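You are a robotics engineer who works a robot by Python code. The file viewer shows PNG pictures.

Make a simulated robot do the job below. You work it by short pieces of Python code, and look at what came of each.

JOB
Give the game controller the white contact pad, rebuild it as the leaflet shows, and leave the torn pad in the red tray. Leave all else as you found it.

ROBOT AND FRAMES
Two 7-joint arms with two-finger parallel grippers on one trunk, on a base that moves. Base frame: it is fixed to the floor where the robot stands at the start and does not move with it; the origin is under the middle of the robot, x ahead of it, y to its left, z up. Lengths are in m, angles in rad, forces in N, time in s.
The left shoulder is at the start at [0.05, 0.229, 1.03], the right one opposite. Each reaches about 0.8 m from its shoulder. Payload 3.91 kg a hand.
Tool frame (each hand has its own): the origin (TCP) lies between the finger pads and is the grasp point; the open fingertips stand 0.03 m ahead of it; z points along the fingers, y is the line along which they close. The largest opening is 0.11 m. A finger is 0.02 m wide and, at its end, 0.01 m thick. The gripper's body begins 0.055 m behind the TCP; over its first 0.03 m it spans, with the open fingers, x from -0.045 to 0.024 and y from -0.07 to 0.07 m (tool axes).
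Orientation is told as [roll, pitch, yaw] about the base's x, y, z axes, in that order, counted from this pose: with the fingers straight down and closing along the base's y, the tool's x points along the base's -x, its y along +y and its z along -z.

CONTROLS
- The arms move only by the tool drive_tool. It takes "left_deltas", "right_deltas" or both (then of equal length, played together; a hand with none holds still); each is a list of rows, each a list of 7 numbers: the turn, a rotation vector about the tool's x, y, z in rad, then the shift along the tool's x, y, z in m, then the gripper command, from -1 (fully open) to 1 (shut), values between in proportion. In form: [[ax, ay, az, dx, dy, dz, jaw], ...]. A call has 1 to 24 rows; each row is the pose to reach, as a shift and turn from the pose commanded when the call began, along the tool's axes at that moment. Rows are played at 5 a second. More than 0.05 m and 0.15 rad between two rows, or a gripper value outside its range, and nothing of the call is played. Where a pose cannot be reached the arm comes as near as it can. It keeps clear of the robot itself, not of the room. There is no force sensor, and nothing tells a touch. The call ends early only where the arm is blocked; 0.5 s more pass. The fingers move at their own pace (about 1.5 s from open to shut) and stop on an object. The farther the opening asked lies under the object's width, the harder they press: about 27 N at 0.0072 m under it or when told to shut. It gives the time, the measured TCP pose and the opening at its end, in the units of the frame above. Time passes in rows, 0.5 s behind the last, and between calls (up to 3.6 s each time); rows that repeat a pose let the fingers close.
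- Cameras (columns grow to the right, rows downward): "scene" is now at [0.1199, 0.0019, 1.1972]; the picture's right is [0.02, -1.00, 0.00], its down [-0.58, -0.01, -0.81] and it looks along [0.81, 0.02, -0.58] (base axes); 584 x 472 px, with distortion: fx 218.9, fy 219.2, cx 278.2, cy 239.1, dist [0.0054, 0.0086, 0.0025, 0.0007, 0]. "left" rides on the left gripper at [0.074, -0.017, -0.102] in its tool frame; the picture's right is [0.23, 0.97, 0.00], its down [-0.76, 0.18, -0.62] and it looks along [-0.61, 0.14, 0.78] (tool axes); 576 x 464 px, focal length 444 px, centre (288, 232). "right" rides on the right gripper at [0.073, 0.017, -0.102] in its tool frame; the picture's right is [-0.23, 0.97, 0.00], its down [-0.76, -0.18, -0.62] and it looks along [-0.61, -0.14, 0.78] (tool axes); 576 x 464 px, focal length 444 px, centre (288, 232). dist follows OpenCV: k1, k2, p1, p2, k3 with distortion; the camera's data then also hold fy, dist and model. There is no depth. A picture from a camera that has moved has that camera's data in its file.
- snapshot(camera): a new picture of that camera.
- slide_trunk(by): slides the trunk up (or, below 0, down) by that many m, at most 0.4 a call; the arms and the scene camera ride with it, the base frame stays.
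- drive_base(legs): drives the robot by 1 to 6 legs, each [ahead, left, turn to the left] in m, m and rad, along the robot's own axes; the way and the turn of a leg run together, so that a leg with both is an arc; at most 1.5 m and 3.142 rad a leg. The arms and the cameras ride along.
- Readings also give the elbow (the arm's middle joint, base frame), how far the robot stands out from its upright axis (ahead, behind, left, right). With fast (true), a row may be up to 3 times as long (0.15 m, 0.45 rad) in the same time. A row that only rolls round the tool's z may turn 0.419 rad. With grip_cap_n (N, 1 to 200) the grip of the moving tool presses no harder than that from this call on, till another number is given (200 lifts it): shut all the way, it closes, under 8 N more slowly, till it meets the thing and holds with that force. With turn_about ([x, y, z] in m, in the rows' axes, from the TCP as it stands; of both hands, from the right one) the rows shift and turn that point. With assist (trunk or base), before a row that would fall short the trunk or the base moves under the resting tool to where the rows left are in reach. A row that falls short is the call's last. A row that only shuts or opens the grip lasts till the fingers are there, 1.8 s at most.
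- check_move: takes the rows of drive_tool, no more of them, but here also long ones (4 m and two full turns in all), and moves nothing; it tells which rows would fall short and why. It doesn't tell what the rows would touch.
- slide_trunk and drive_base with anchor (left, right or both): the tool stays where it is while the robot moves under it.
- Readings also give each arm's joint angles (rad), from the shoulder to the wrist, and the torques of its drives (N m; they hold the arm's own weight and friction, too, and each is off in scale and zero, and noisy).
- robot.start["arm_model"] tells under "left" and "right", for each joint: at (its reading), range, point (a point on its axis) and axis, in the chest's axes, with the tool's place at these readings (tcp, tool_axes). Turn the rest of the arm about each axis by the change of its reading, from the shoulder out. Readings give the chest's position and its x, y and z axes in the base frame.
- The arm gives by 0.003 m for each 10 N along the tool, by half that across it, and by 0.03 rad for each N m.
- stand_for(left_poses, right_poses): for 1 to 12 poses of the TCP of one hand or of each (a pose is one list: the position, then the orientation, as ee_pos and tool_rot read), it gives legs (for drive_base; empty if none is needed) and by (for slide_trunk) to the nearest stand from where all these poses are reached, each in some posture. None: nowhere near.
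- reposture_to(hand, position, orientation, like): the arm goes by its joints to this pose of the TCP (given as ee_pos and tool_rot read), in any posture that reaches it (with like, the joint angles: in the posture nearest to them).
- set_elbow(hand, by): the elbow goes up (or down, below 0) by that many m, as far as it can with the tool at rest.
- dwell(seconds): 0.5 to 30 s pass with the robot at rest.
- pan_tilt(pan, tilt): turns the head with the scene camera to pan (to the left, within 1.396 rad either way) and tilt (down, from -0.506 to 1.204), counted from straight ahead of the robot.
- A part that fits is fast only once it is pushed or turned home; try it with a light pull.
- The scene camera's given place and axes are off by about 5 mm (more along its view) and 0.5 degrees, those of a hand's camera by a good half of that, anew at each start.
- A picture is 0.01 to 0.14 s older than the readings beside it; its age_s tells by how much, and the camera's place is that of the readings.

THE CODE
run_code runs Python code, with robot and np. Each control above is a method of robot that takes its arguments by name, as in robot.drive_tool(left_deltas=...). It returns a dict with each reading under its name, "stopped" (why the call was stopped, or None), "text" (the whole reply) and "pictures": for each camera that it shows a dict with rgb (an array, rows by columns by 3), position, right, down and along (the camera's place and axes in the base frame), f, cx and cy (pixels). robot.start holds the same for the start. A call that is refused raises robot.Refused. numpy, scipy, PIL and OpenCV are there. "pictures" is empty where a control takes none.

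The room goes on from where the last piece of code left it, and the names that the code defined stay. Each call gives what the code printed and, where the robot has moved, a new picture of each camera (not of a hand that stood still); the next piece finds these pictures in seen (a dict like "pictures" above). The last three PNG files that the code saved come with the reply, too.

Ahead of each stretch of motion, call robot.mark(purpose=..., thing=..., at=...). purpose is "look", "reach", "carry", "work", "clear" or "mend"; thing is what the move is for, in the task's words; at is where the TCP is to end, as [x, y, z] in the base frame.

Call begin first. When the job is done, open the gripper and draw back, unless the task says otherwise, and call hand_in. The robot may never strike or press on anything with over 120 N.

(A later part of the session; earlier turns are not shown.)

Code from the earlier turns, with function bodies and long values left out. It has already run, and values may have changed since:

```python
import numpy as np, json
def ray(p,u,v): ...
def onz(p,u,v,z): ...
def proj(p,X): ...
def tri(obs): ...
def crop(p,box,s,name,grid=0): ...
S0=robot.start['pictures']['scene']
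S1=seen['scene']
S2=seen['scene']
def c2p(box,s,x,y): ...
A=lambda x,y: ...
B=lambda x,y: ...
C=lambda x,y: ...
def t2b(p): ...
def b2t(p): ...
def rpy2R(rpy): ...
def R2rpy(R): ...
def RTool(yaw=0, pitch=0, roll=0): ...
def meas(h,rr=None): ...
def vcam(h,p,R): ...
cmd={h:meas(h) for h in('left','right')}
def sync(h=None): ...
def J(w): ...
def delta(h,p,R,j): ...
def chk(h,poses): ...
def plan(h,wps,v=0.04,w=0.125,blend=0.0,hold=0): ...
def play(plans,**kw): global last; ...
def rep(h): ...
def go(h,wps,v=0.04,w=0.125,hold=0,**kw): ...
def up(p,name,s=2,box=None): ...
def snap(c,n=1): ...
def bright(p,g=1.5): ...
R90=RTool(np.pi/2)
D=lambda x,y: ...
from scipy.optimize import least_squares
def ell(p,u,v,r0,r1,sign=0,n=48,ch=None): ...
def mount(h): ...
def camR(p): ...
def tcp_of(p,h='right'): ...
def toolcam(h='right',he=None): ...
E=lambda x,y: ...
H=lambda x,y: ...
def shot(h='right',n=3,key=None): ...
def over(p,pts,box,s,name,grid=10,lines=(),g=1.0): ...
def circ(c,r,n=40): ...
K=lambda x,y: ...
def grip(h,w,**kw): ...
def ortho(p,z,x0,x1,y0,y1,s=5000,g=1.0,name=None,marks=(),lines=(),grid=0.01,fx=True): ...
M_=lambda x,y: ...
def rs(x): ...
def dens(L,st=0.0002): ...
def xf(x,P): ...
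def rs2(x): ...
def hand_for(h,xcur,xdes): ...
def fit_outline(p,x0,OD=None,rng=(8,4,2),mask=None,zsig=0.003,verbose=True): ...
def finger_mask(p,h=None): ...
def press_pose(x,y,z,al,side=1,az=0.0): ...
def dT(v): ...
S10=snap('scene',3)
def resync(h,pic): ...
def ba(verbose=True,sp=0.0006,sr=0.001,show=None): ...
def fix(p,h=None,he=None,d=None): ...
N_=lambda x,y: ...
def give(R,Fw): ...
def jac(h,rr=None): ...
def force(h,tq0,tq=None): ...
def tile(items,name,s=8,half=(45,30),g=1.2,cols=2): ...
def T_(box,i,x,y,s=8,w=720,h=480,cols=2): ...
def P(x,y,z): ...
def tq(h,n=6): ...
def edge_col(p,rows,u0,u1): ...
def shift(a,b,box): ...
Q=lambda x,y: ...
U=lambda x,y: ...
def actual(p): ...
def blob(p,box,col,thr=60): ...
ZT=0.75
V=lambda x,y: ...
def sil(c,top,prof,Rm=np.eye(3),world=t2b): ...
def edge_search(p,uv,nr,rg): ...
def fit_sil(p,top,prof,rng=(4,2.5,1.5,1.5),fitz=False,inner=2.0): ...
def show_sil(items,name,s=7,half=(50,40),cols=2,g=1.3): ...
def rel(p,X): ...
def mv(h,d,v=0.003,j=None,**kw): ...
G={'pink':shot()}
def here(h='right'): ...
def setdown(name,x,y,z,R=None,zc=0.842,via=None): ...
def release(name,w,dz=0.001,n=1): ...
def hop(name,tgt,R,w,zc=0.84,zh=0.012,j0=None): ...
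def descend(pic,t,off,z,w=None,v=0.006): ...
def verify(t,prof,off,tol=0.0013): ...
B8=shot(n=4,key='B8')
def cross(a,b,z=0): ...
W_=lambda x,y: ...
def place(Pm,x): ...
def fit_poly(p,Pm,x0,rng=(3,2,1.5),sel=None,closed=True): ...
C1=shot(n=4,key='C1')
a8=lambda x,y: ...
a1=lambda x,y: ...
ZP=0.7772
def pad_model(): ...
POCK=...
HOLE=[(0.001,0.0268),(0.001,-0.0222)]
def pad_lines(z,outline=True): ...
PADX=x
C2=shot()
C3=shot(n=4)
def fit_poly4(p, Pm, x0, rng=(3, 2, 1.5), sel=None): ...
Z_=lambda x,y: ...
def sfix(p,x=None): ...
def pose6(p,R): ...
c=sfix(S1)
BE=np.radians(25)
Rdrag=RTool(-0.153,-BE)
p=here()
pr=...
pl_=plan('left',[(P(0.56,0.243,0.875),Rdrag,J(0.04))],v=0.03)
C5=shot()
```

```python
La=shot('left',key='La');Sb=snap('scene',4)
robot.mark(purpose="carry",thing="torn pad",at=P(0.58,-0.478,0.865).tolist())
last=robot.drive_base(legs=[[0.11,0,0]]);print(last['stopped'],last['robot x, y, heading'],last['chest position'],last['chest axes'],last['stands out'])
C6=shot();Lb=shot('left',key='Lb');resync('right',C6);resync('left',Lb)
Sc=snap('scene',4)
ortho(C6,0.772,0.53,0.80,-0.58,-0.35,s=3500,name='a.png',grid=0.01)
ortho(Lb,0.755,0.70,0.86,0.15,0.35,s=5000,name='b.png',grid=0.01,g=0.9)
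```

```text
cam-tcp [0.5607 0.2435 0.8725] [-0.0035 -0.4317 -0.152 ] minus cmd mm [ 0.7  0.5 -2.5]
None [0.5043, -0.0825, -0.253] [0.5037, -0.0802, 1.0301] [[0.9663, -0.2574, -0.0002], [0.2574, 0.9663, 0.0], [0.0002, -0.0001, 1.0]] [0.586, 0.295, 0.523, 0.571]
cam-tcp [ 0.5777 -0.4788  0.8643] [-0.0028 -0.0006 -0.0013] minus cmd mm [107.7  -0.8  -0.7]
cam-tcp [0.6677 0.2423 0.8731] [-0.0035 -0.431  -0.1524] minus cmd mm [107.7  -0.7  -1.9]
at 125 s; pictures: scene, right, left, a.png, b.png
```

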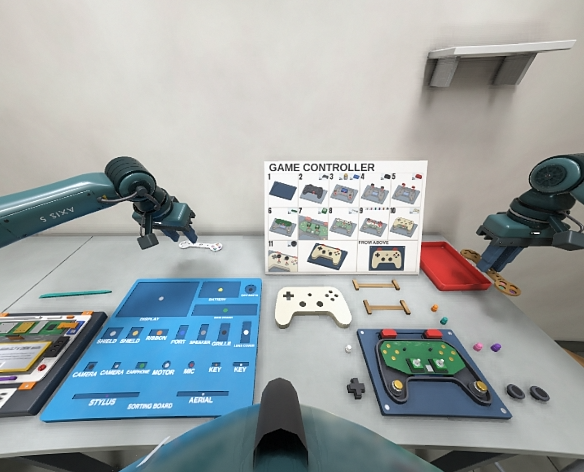

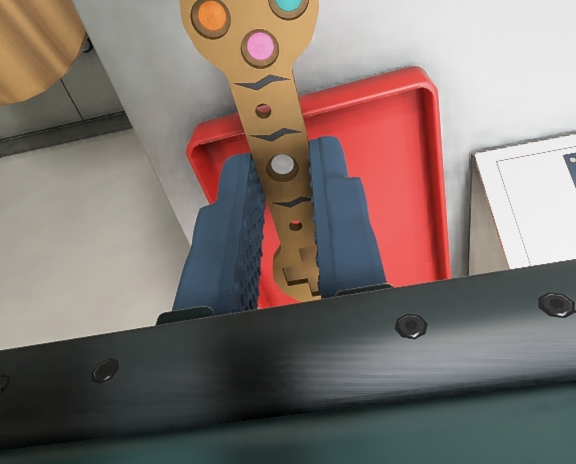

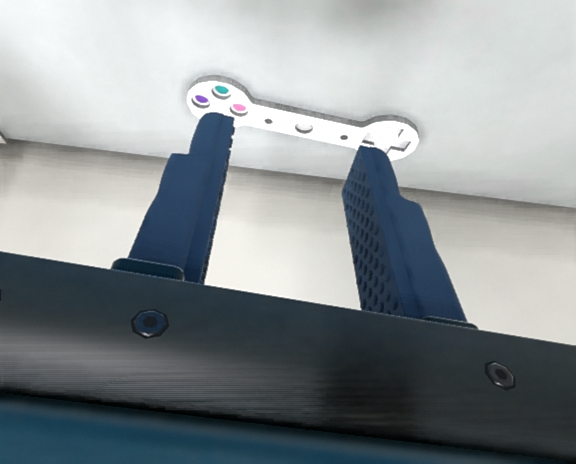

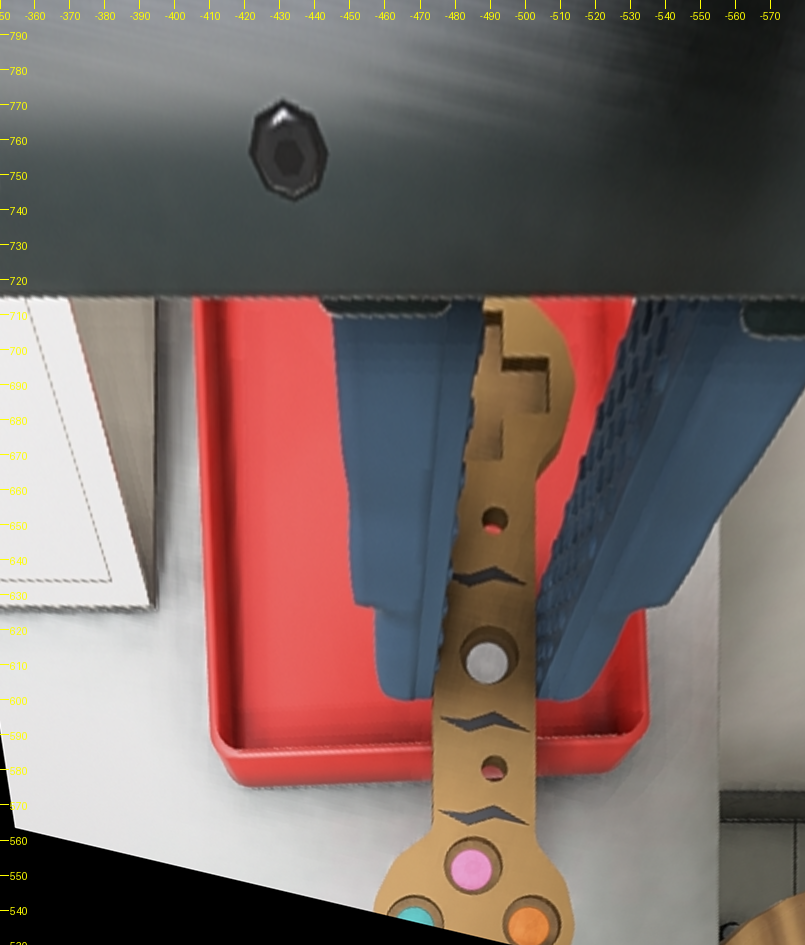

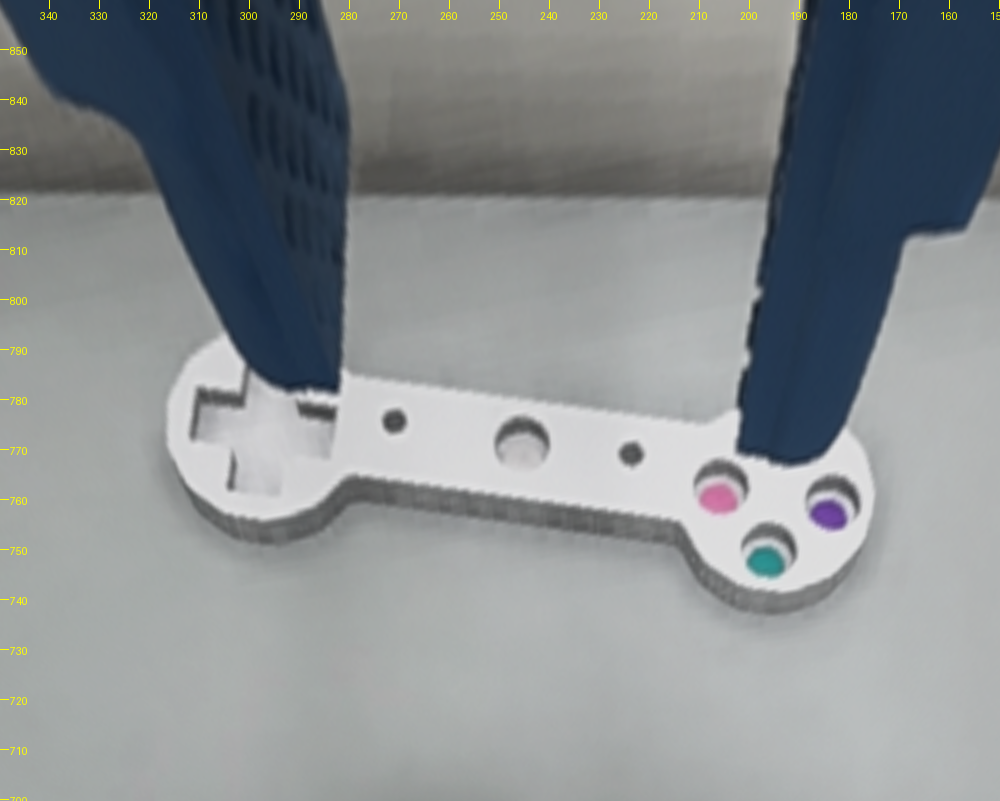

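```python
WP,e,k=fit_poly(Lb,pad_lines(0.755),[0.771,0.2455,-0.14]);print(WP,e,k,fit_poly4(Lb,pad_lines(0.755),WP))
Rdrag=RTool(WP[2],-BE)
def edge_pose(pt,R): return t2b(pt)-R@np.array([0.0097,0,0.0297])
eh=place([[0.009+0.012,0.002,0.768]],WP)[0];print(eh)
print(chk('left',[(edge_pose(eh,Rdrag),Rdrag),(edge_pose(eh-[0,0,0.017],Rdrag),Rdrag),(edge_pose((0.695,0.245,0.751),RTool(0,-BE)),RTool(0,-BE))]))
Rtr=RTool(0.02)
robot.mark(purpose="carry",thing="torn pad",at=P(0.674,-0.477,0.786).tolist())
pr=plan('right',[(P(0.664,-0.477,0.845),Rtr,None,0.025),(P(0.674,-0.477,0.822),Rtr,None,0.012)])
pl_=plan('left',[(edge_pose(eh+[0,0,0.02],Rdrag),Rdrag,J(0.036),0.025),(edge_pose(eh,Rdrag),Rdrag,J(0.036),0.012)])
play({'right':pr,'left':pl_})
C7=shot();Lc=shot('left',key='Lc');Sd=snap('scene',4)
x,e,k=fit_poly4(Lc,pad_lines(0.755),WP);print(x,e,k)
ortho(C7,0.774,0.56,0.80,-0.58,-0.35,s=3500,name='a.png',grid=0.01)
crop(Sd,(400,200,540,310),8,'b.png',10)
```

```text
[ 0.7714  0.2459 -0.1367] 0.25 936 (array([ 0.7738,  0.2457, -0.1374, -0.0022]), 0.14, 938)
[0.7925 0.2451 0.768 ]
every row is in reach
right t 127.5 T [ 0.6739 -0.4757  0.8234] rpy [-0.    -0.005  0.017] err mm [-0.1  1.3  1.4] open 0.0188 q [1.447, 0.855, -1.367, 0.85, 1.438, -1.593, -0.035]
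left t 127.5 T [0.791  0.2462 0.7978] rpy [-0.006 -0.438 -0.141] err mm [ 2.2  0.6 -1.2] open 0.036 q [1.407, 0.536, -1.449, 0.983, -1.847, 1.107, -2.803]
cam-tcp [ 0.6746 -0.477   0.821 ] [ 0.0023 -0.0061  0.0182] minus cmd mm [ 0.6 -0.  -1. ]
cam-tcp [0.7903 0.2467 0.7995] [-0.0025 -0.4366 -0.1419] minus cmd mm [1.6 1.1 0.5]
[ 0.7702  0.246  -0.143   0.0008] 0.36 905
at 127 s; pictures: scene, right, left, a.png, b.png
```

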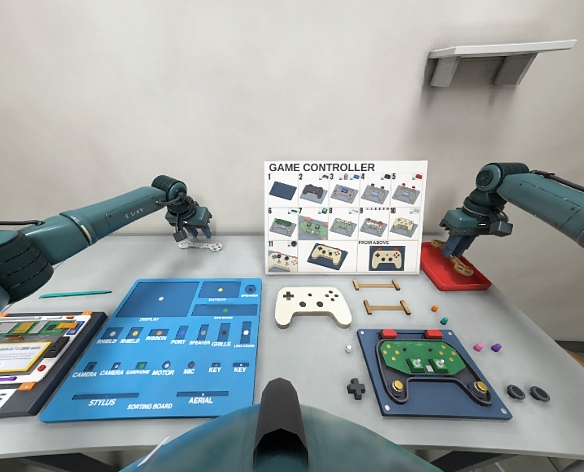

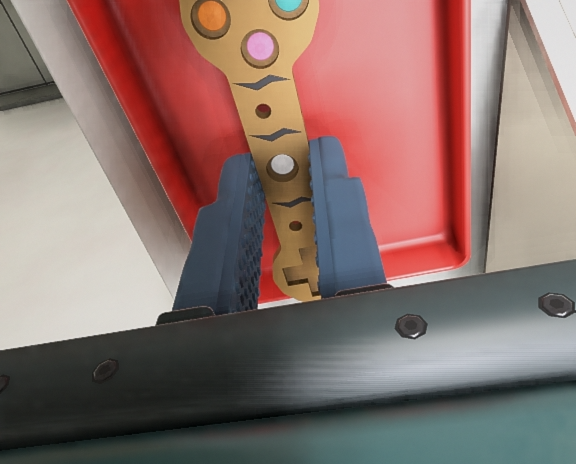

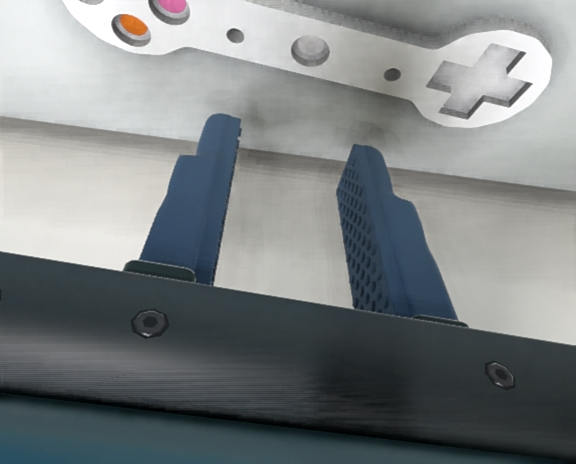

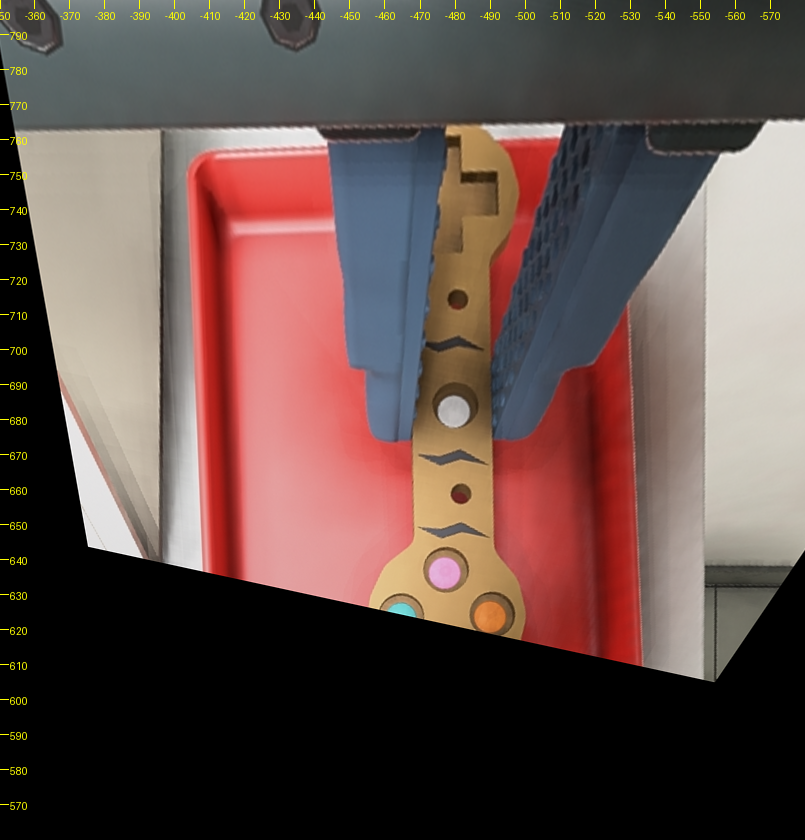

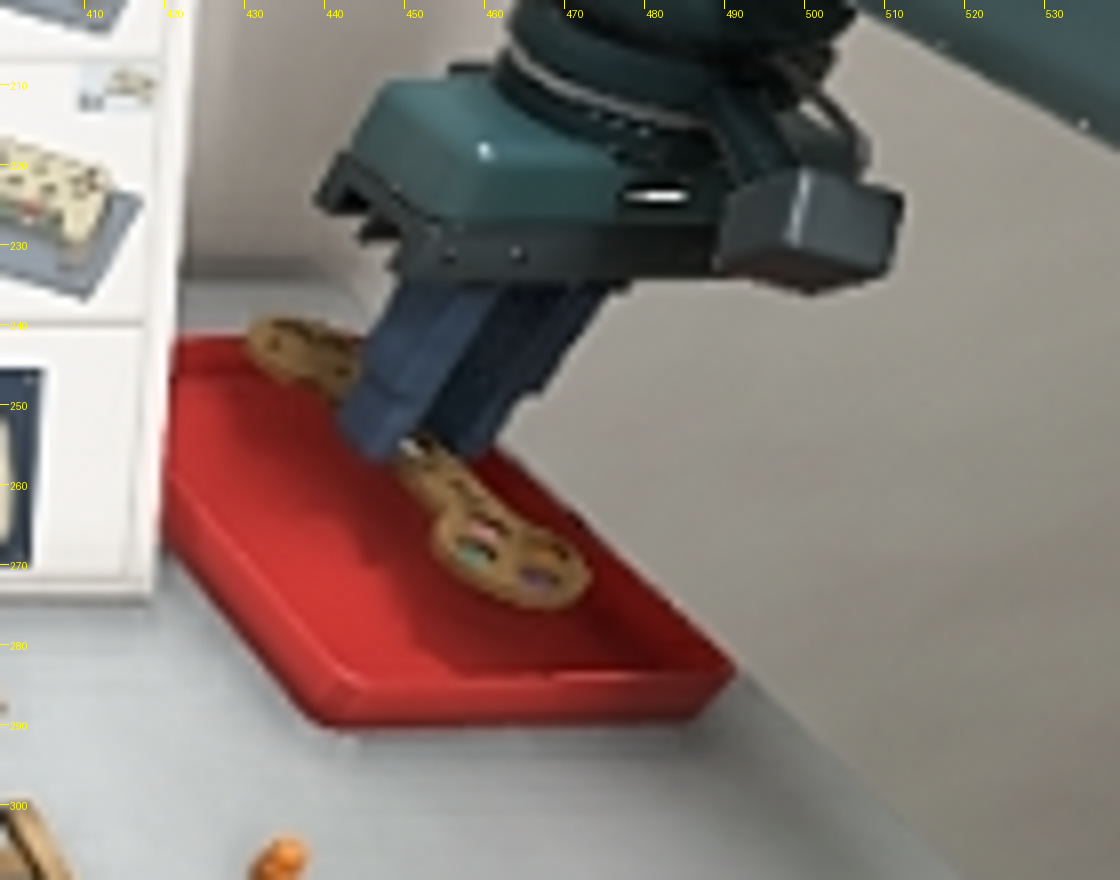

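```python
tqr=np.array(last['right_joint torques']);tq0=np.array(last['left_joint torques'])
e1=place([[0.009+0.010,0.002,0.7515]],WP)[0]
pr=plan('right',[(P(0.6725,-0.477,0.795),Rtr,None,0.01),(P(0.672,-0.477,0.7855),Rtr,None,0.004)])
pl_=plan('left',[(edge_pose(e1,Rdrag),Rdrag,None,0.004)])
play({'right':pr,'left':pl_})
print('right',force('right',tqr),'left',force('left',tq0))
C8=shot();Ld=shot('left');print(shift(G['pad'],C8,(238,28,282,68)))
x,e,k=fit_poly4(Ld,pad_lines(0.755),WP);pa,Ra_=actual(Ld);print(x,e,k,'edge',b2t(pa+Ra_@np.array([0.0097,0,0.0297])))
```

```text
right t 129.2 T [ 0.672  -0.4762  0.7874] rpy [ 0.001 -0.006  0.02 ] err mm [0.  0.8 1.9] open 0.0188 q [1.374, 0.848, -1.36, 0.838, 1.435, -1.525, -0.04]
left t 129.2 T [0.7885 0.2452 0.7823] rpy [-0.006 -0.438 -0.141] err mm [ 1.8 -0.6 -0.2] open 0.036 q [1.379, 0.538, -1.456, 0.986, -1.857, 1.077, -2.794]
right [-0.8 -0.6 -0.5] left [ 1.  -0.5 -1.9]
cam-tcp [ 0.6722 -0.4762  0.7865] [ 0.0008 -0.0055  0.0189] minus cmd mm [0.2 0.8 1. ]
cam-tcp [0.7878 0.2454 0.7828] [-0.0045 -0.4385 -0.1388] minus cmd mm [ 1.  -0.4  0.2]
(array([-0.04,  0.26], dtype=float32), 0.886)
[ 0.7707  0.2453 -0.1405  0.0001] 0.36 1139 edge [0.7919 0.2447 0.7515]
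at 129 s; pictures: scene, right, left
```

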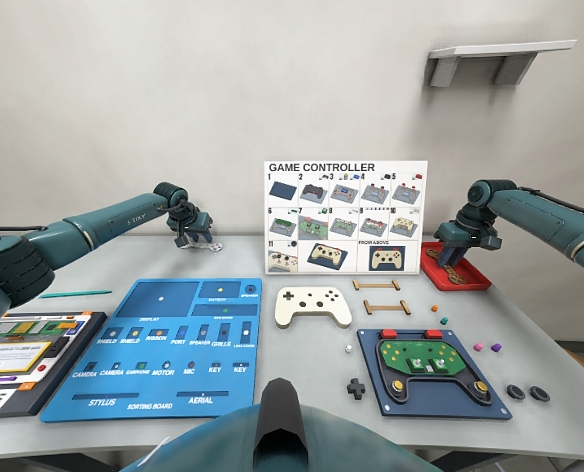

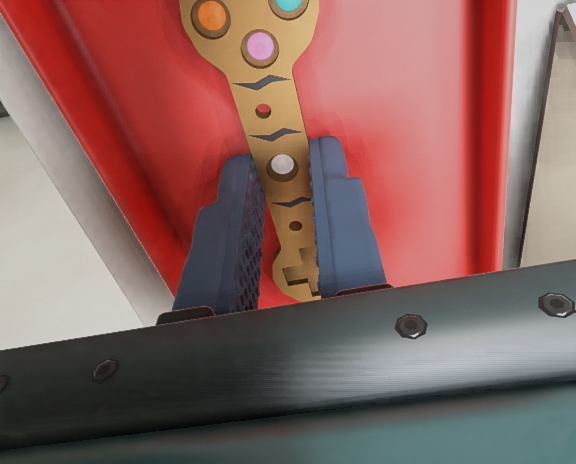

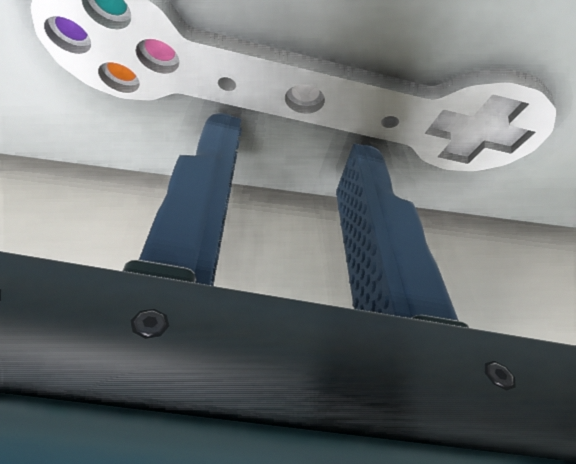

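```python
robot.mark(purpose="clear",thing="torn pad",at=P(0.56,-0.47,0.86).tolist())
q=P(0.672,-0.477,0.7848)
play({'right':[(q,Rtr,J(0.019)),(q,Rtr,J(0.03)),(q,Rtr,J(0.03))]})
C9=shot()
Rd0=RTool(0,-BE)
robot.mark(purpose="work",thing="draw the white contact pad away from the wall",at=edge_pose((0.722,0.245,0.7515),Rd0).tolist())
pr=plan('right',[(P(0.672,-0.477,0.815),Rtr,None,0.012),(P(0.64,-0.477,0.85),Rtr,None,0.02),(P(0.55,-0.47,0.865),RTool(0.2),None,0.025)])
pl_=plan('left',[(edge_pose(e1-[0.012,-0.0015,0],Rdrag),Rdrag,None,0.005),(edge_pose((0.722,0.247,0.7515),Rd0),Rd0,None,0.008)])
play({'right':pr,'left':pl_})
print('left',force('left',tq0))
Le=shot('left');pa,Ra_=actual(Le);ed=b2t(pa+Ra_@np.array([0.0097,0,0.0297]))
x,e,k=fit_poly4(Le,pad_lines(0.755),[ed[0]-0.011,ed[1]-0.001,0],rng=(6,4,2,1.5));print(x,e,k,'edge',ed)
over(Le,[],(0,0,576,300),2,'a.png',20,lines=[place(np.vstack([q,q[:1]]),x)+[0,0,x[3]] for q in pad_lines(0.755)],g=0.9)
```

```text
right t 130.0 T [ 0.672  -0.4768  0.785 ] rpy [ 0.003 -0.001  0.015] err mm [0.  0.2 0.2] open 0.0302 q [1.372, 0.846, -1.36, 0.836, 1.435, -1.524, -0.042]
cam-tcp [ 0.6723 -0.4764  0.785 ] [ 0.0013 -0.0024  0.0174] minus cmd mm [0.3 0.6 0.2]
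right t 132.6 T [ 0.5519 -0.4696  0.8648] rpy [-0.002 -0.003  0.2  ] err mm [ 1.9  0.4 -0.2] open 0.0302 q [1.461, 1.304, -1.346, 1.562, 1.539, -1.686, 0.051]
left t 132.6 T [0.719  0.2473 0.7841] rpy [ 0.003 -0.436 -0.004] err mm [0.8 0.3 1.6] open 0.036 q [1.374, 0.74, -1.496, 1.428, -2.004, 1.166, -2.381]
left [-0.6  0.1 -5.2]
cam-tcp [0.7191 0.2474 0.7839] [ 0.0042 -0.4348 -0.0045] minus cmd mm [0.9 0.4 1.4]
[ 0.7127  0.2469 -0.0177 -0.0012] 0.51 1174 edge [0.7228 0.2475 0.753 ]
at 133 s; pictures: scene, right, left, a.png
```

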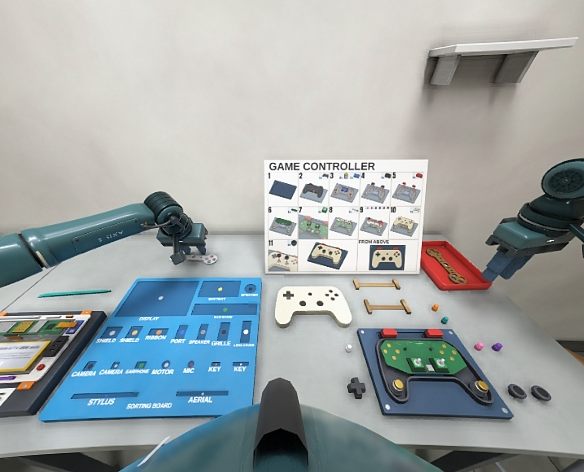

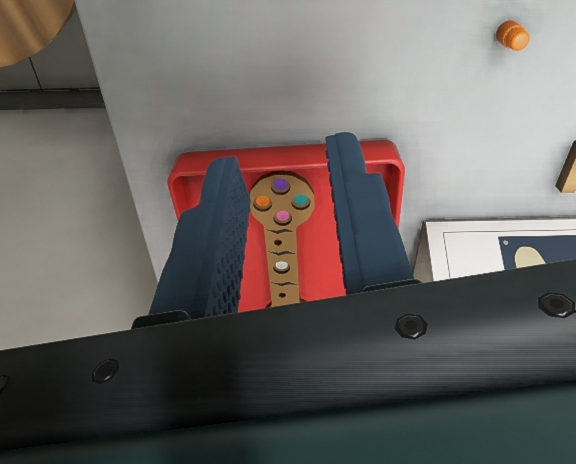

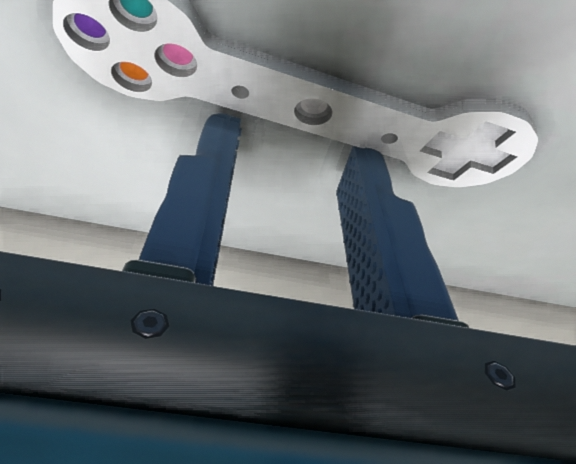

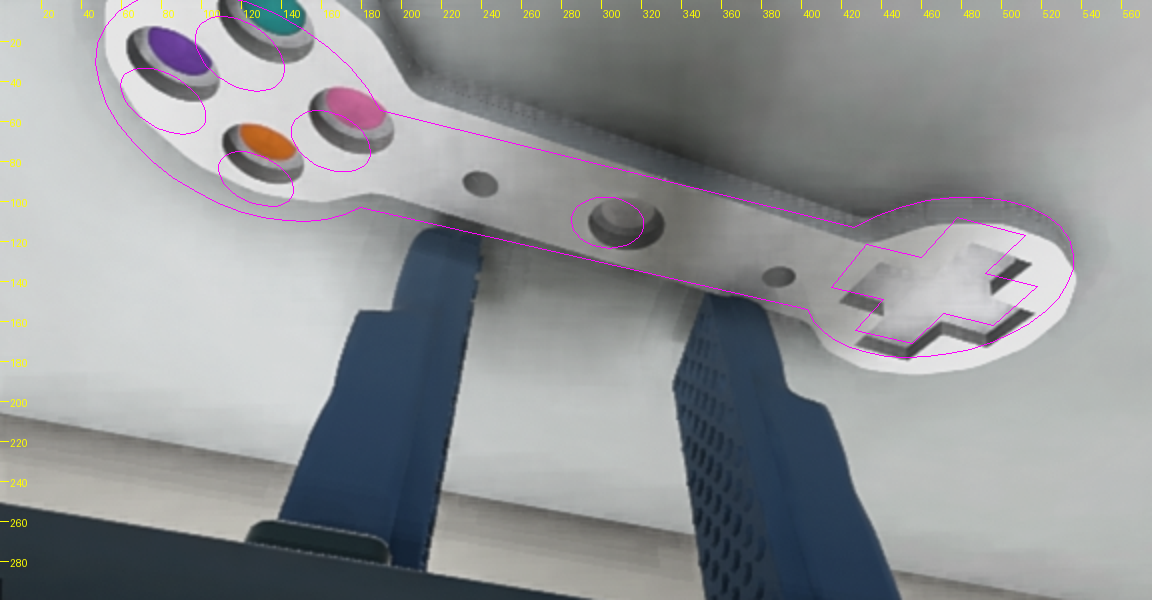

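```python
def init_pad(p,z,pairs):
    c=fix(p);Q=np.array([b2t(onz(c,*uv,z)) for uv,m in pairs]);Mm=np.array([[*m,z] for uv,m in pairs])
    return least_squares(lambda x:(place(Mm,x)-Q)[:,:2].ravel(),[*Q[0,:2],0]).x
x0=init_pad(Le,0.755,[((313,111),(0,0)),((86,32),POCK['purple']),((389,138),HOLE[0])]);WP,e,k=fit_poly(Le,pad_lines(0.755),x0);print(x0,WP,e,k)
RL90=RTool(np.pi/2+WP[2]);gc=place([[-0.001,0,0.755]],WP)[0]
print(chk('left',[(P(gc[0],gc[1],0.82),RL90),(P(gc[0],gc[1],0.783),RL90),(P(0.55,0.1,0.86),R90),(P(0.422,-0.264,0.85),R90),(P(0.422,-0.264,0.806),R90)]))
for yy in(-0.1,-0.15,-0.2): print(yy,chk('left',[(P(0.55,0.1,0.86),R90),(P(0.422,yy,0.85),R90),(P(0.422,yy,0.806),R90)])[:200])
print('rest',chk('left',[(P(0.55,0.1,0.86),R90),(P(0.534,-0.255,0.85),R90),(P(0.534,-0.255,0.79),R90)])[:200])
```

```text
[ 0.7106  0.2492 -0.1132] [ 0.7109  0.2494 -0.1131] 0.24 1100
left hand would fall short: row 4, 5 (row 4: joint 2 at its end (1 is at the shoulder); short by 0.052 m and 0.0 rad; no clear posture reaches the last pose from here; it does with the base -0.071 m ahead and -0.071 to the left; it does with the tool turned by [-0.262, 0.07, 0.0] rad about the base axes; with assist the robot looks for a place from which the rows are in reach)
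-0.1 every row is in reach
-0.15 every row is in reach
-0.2 every row is in reach
rest left hand would fall short: row 2, 3 (row 2: joint 2 at its end (1 is at the shoulder); short by 0.059 m and 0.0 rad; no clear posture reaches the last pose from here; it does with the base 0.0 m ahea
at 133 s; pictures: scene
```

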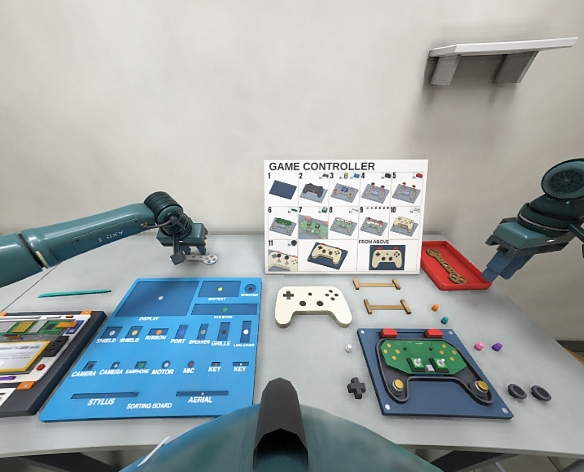

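```python
robot.mark(purpose="reach",thing="white contact pad",at=P(gc[0],gc[1],0.7825).tolist())
p=here('left')
go('left',[(t2b(p+[0.004,0,0.012]),None,None,0.008),(P(0.712,0.248,0.82),RTool(0.3,-0.3),J(0.034),0.02),(P(gc[0],gc[1],0.812),RL90,J(0.032)),(P(gc[0],gc[1],0.80),RL90,J(0.032),0.008)])
Lf=shot('left',4,key='Lf');x,e,k=fit_poly4(Lf,pad_lines(0.755),WP,rng=(6,4,2,1.5));t=place([[-0.001,0,0.755+x[3]]],x)[0];print(x,e,k,rel(Lf,t))
over(Lf,[],(140,0,440,300),3.5,'a.png',20,lines=[place(np.vstack([q,q[:1]]),x)+[0,0,x[3]] for q in pad_lines(0.755)],g=0.9)
```

```text
left t 136.4 T [0.7107 0.2493 0.8012] rpy [-0.003 -0.001  1.455] err mm [ 0.9 -0.3  1.2] open 0.0326 q [1.405, 0.525, -1.363, 1.004, -1.759, 1.597, -1.222]
cam-tcp [0.71   0.2499 0.8008] [-0.0013 -0.002   1.4563] minus cmd mm [0.1 0.3 0.8]
[ 0.7104  0.2496 -0.1133 -0.001 ] 0.25 858 [-0.0009  0.0001 -0.047 ]
at 136 s; pictures: scene, left, a.png
```

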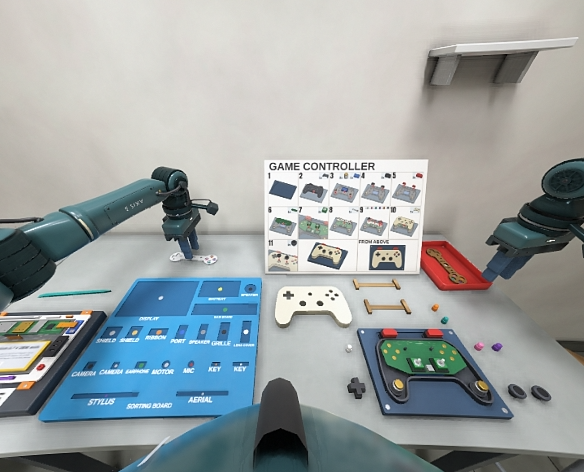

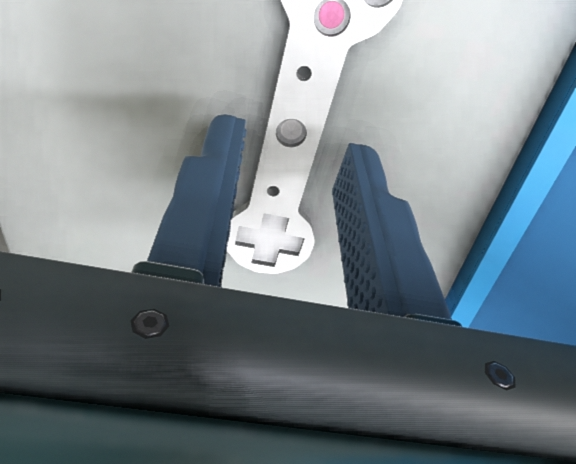

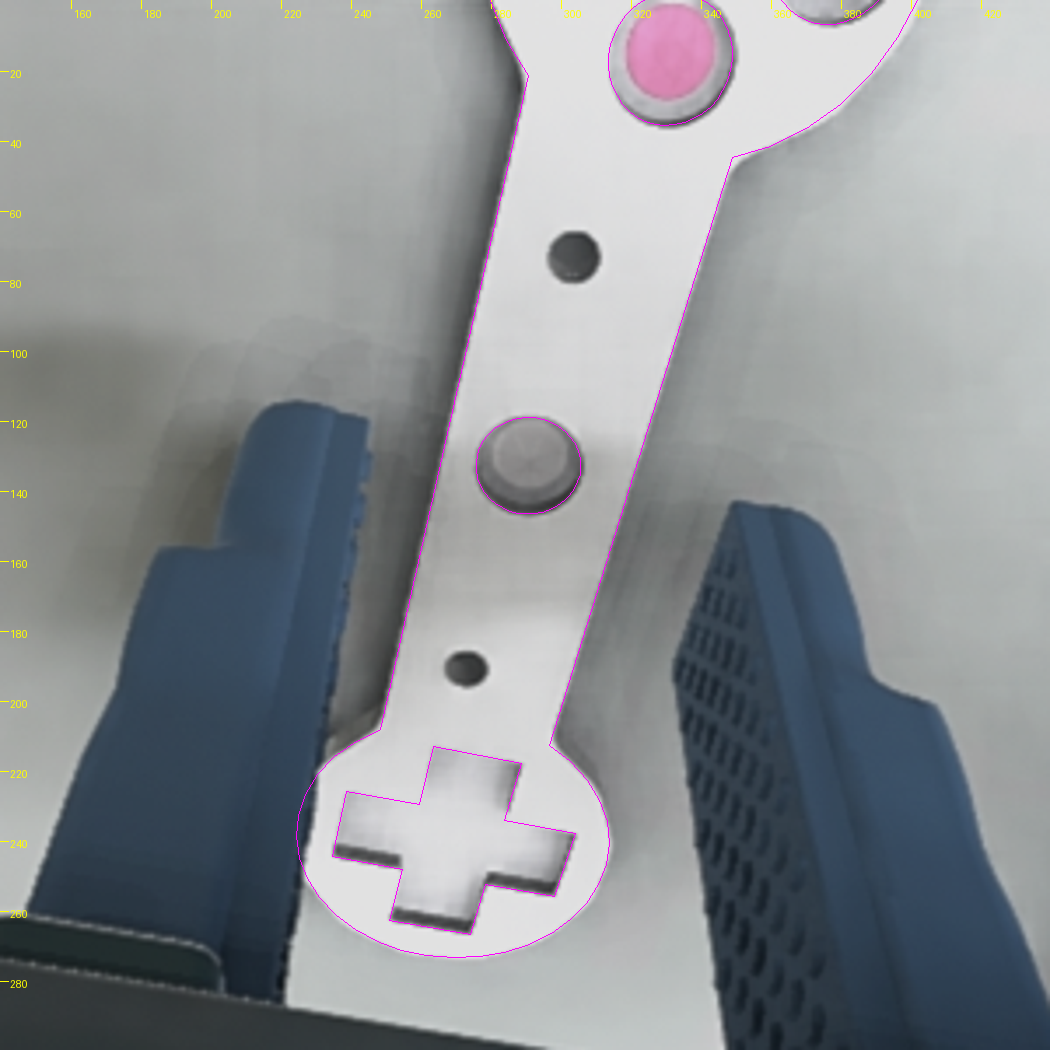

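```python
tq0=np.array(last['left_joint torques']);p=here('left')
go('left',[(P(p[0]-0.0008,p[1],0.787),None,J(0.028),0.007),(P(p[0]-0.0008,p[1],0.7815),None,J(0.027),0.003)])
print(force('left',tq0))
Lg=shot('left',4);x,e,k=fit_poly4(Lg,pad_lines(0.755),WP,rng=(6,4,2,1.5));t=place([[-0.001,0,0.755+x[3]]],x)[0];print(x,e,k,rel(Lg,t))
crop(bright(Lg,0.9),(200,80,400,240),6,'a.png',10)
```

```text
left t 137.8 T [0.7103 0.25   0.7827] rpy [-0.003 -0.001  1.455] err mm [1.3 0.5 1.2] open 0.0275 q [1.375, 0.522, -1.37, 0.997, -1.768, 1.564, -1.225]
[-0.   0.3  0.4]
cam-tcp [0.7098 0.2503 0.7806] [-0.0003  0.0002  1.4569] minus cmd mm [ 0.7  0.7 -0.9]
[ 0.7108  0.2507 -0.1127 -0.0013] 0.3 729 [-0.0002  0.0007 -0.0279]
at 138 s; pictures: scene, left, a.png
```

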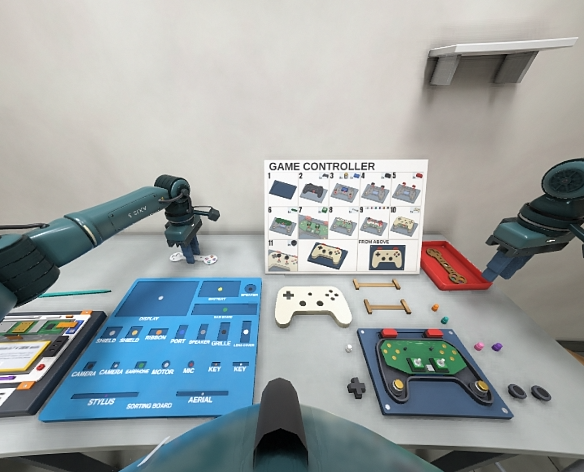

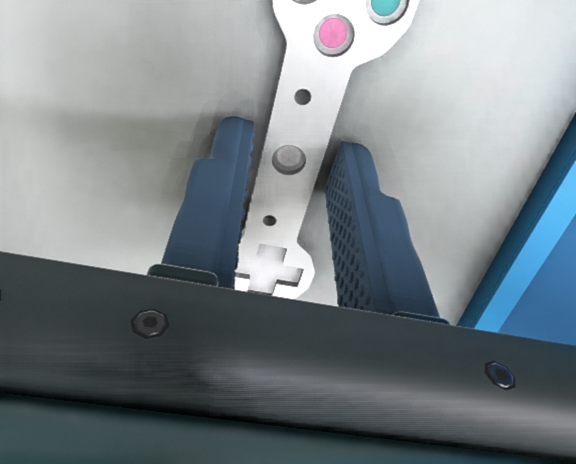

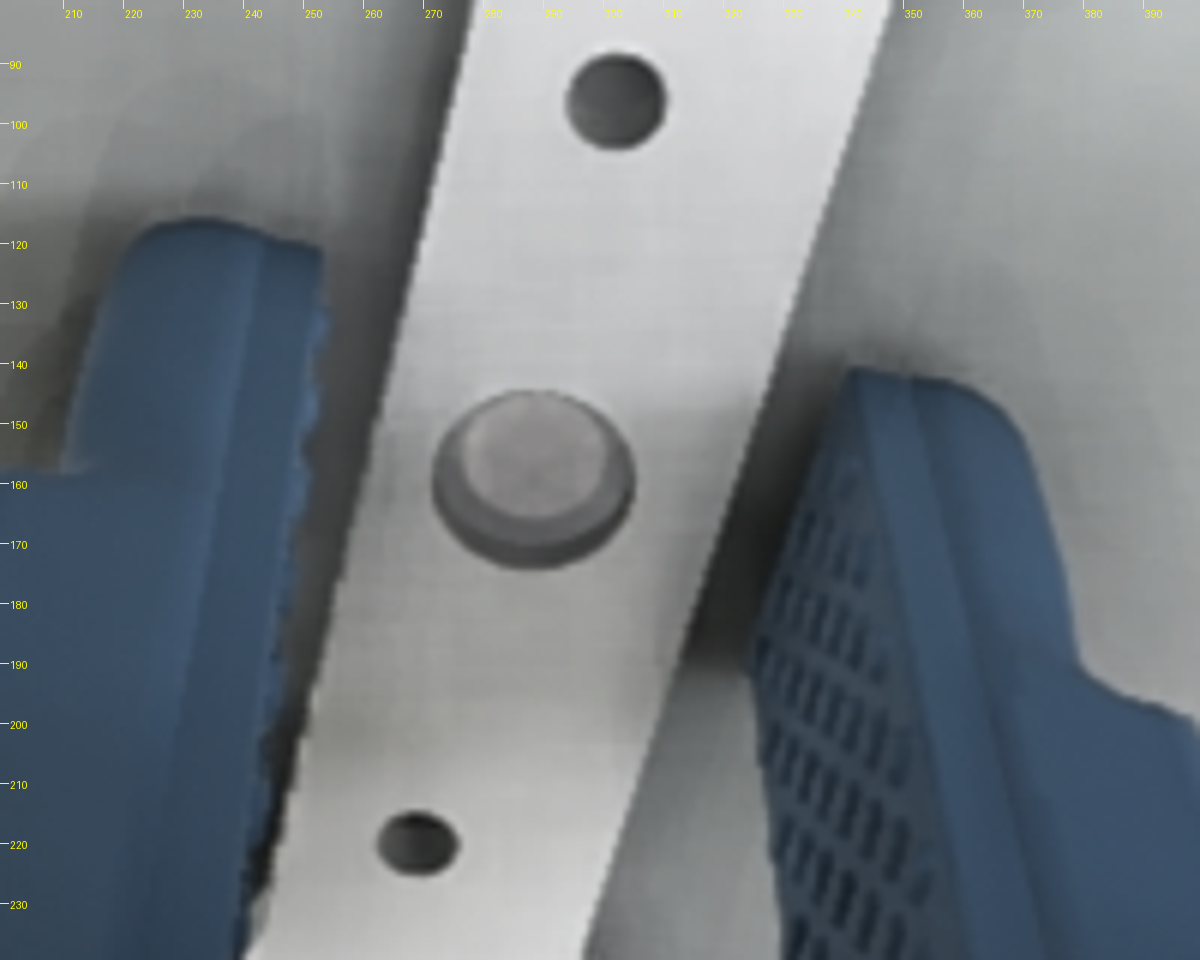

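```python
robot.mark(purpose="carry",thing="white contact pad",at=P(0.422,-0.2638,0.8075).tolist())
pp,RR=cmd['left'];play({'left':[(pp,RR,J(0.0145))]*2})
GL=shot('left',4)
mv('left',(0,0,0.012),0.004)
Lh=shot('left',4);print(shift(GL,Lh,(310,12,360,60)),shift(GL,Lh,(252,245,300,290)))
```

```text
left t 138.5 T [0.7103 0.25   0.7826] rpy [-0.001 -0.001  1.455] err mm [1.3 0.5 1.1] open 0.0196 q [1.375, 0.522, -1.37, 0.997, -1.768, 1.564, -1.225]
cam-tcp [0.7097 0.2502 0.7805] [-0.0002  0.0003  1.4568] minus cmd mm [ 0.7  0.7 -1. ]
left t 139.8 T [0.7105 0.2498 0.7949] rpy [-0.001 -0.001  1.455] err mm [1.4 0.3 1.4] open 0.0195 q [1.395, 0.525, -1.367, 1.005, -1.761, 1.585, -1.222]
cam-tcp [0.7094 0.2499 0.7938] [-0.0018  0.0009  1.4544] minus cmd mm [0.4 0.3 0.3]
(array([-0.04, -0.02], dtype=float32), 0.998) (array([ 0.16, -0.  ], dtype=float32), 0.996)
at 140 s; pictures: scene, left
```

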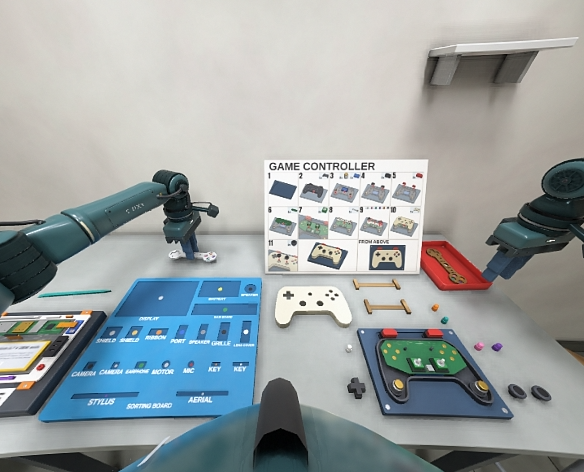

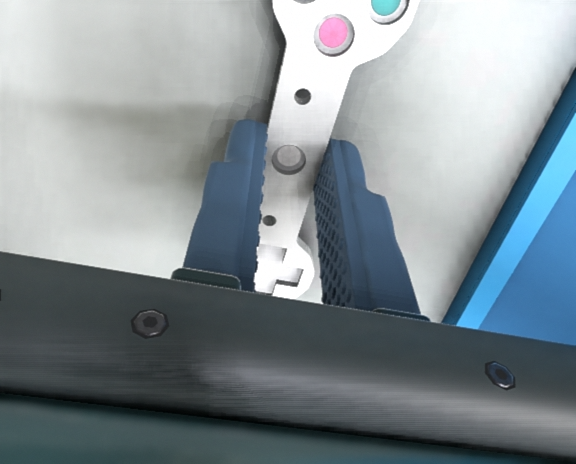

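```python
go('left',[(P(0.70,0.245,0.835),None,None,0.015),(P(0.57,0.16,0.862),R90,None),(P(0.51,-0.07,0.862),R90,None)],v=0.035)
Li_=shot('left')
last=robot.drive_base(legs=[[-0.085,-0.095,0]]);print(last['stopped'],b2t(last['chest position']),last['chest axes'])
Rr=shot();Lk=shot('left',4,key='Lk');resync('right',Rr);resync('left',Lk)
print(shift(GL,Lk,(310,12,360,60)))
print(chk('left',[(P(0.422,-0.264,0.85),R90),(P(0.422,-0.264,0.806),R90)]))
```

```text
left t 143.5 T [ 0.5119 -0.071   0.8613] rpy [0.002 0.001 1.571] err mm [ 1.9 -1.  -0.7] open 0.0193 q [1.464, 0.044, -1.375, 1.548, -1.682, 1.756, -0.087]
cam-tcp [ 0.5107 -0.0705  0.8619] [0.0019 0.0015 1.5696] minus cmd mm [ 0.7 -0.5 -0.1]
None [ 0.0226 -0.0966  1.0272] [[0.9663, -0.2573, -0.0002], [0.2573, 0.9663, -0.0002], [0.0002, 0.0001, 1.0]]
cam-tcp [ 0.4658 -0.5649  0.8654] [-0.0025 -0.0014  0.2001] minus cmd mm [-84.2 -94.9   0.4]
cam-tcp [ 0.4272 -0.1652  0.8617] [0.0029 0.0011 1.5694] minus cmd mm [-82.8 -95.2  -0.3]
(array([-0.21, -0.18], dtype=float32), 0.963)
every row is in reach
at 145 s; pictures: scene, right, left
```

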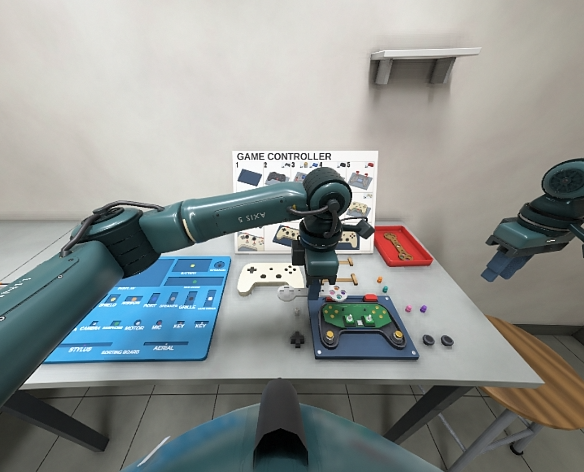

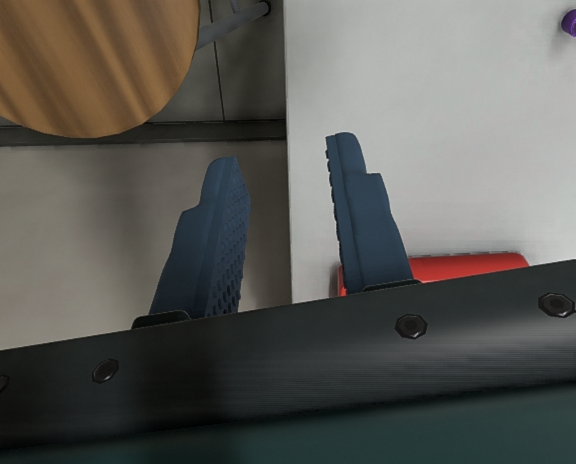

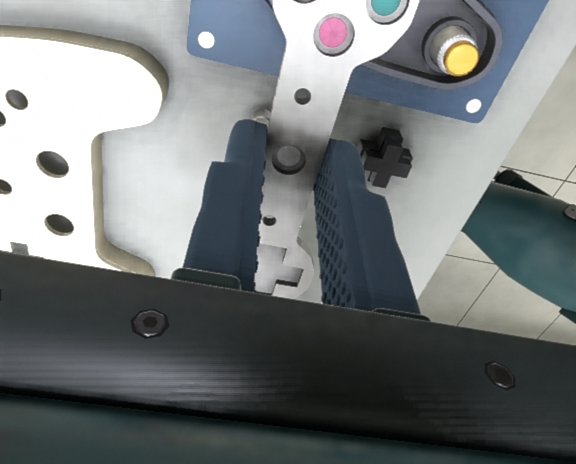

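```python
c=fix(Lk);print(b2t(onz(c,*ell(Lk,206,40,5,11,-1)[0],0.765)),b2t(onz(c,*ell(Lk,474,106,4,11,-1)[0],0.765)))
def rect(x0,x1,y0,y1,z): return np.array([(x0,y0,z),(x1,y0,z),(x1,y1,z),(x0,y1,z)])
O_=np.array([0.4231,-0.2636,0])
BRD=[np.array(circ((0.3956,-0.284,0.783),0.0061))-O_,np.array(circ((0.3954,-0.2438,0.783),0.0061))-O_,rect(0.3848,0.3946,-0.2683,-0.2595,0.7786)-O_,rect(0.3847,0.4072,-0.2955,-0.2727,0.775)-O_,rect(0.3845,0.407,-0.2549,-0.2322,0.7752)-O_]
for p in(C1,C2,C3,B8):
    xb=fit_poly4(p,BRD,[0.4231,-0.2636,0]);xp=fit_poly4(p,pad_lines(ZP),PADX);print(xb,xp[0],((xp[0]-xb[0])*1000).round(2))
go('left',[(P(0.424,-0.25,0.85),R90,None,0.025),(P(0.4222,-0.2638,0.832),R90,None,0.012),(P(0.4222,-0.2638,0.824),R90,None,0.006)])
Lm1=shot('left',4);za=b2t(actual(Lm1)[0])
xb,e,k=fit_poly4(Lm1,BRD,[0.4231,-0.2636,0],rng=(7,4,2,1.5));print(xb,e,k)
xp,e,k=fit_poly4(Lm1,pad_lines(ZP),[za[0]+0.001,za[1],0,za[2]-0.0278-ZP]);print(xp,e,k,((xp-xb)*1000).round(2))
over(Lm1,[],(150,0,450,300),3.5,'a.png',20,lines=[place(np.vstack([q,q[:1]]),xp)+[0,0,xp[3]] for q in pad_lines(ZP)]+[place(np.vstack([q,q[:1]]),xb)+[0,0,xb[3]] for q in BRD],g=0.95)
```

```text
[ 0.4662 -0.1761  0.765 ] [ 0.3409 -0.1756  0.765 ]
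(array([ 0.4233, -0.2641, -0.0051,  0.0008]), 0.25, 388) [ 0.423  -0.2641  0.005   0.0013] [-0.29  0.   10.03  0.44]
(array([ 0.4234, -0.2643,  0.0046,  0.0021]), 0.27, 310) [ 0.4233 -0.2639  0.005   0.0008] [-0.07  0.43  0.47 -1.36]
(array([ 0.424 , -0.2647,  0.0022,  0.0034]), 0.25, 265) [ 0.4238 -0.2641  0.0044  0.002 ] [-0.19  0.61  2.18 -1.41]
(array([ 0.4227, -0.2638,  0.0029,  0.0005]), 0.36, 584) [ 0.4229 -0.2639  0.0052  0.0003] [ 0.27 -0.12  2.24 -0.2 ]
left t 147.0 T [ 0.4218 -0.2641  0.8242] rpy [0.001 0.002 1.569] err mm [-0.4 -0.3  0.2] open 0.0193 q [1.44, -0.271, -1.457, 1.182, -1.742, 1.658, -0.133]
cam-tcp [ 0.42   -0.2634  0.8236] [0.0025 0.0014 1.5698] minus cmd mm [-2.2  0.4 -0.4]
[ 0.4233 -0.2632  0.031   0.0011] 0.26 297
[ 0.4214 -0.2633 -0.0012  0.0191] 0.35 511 [ -1.87  -0.09 -32.18  17.96]
at 147 s; pictures: scene, left, a.png
```

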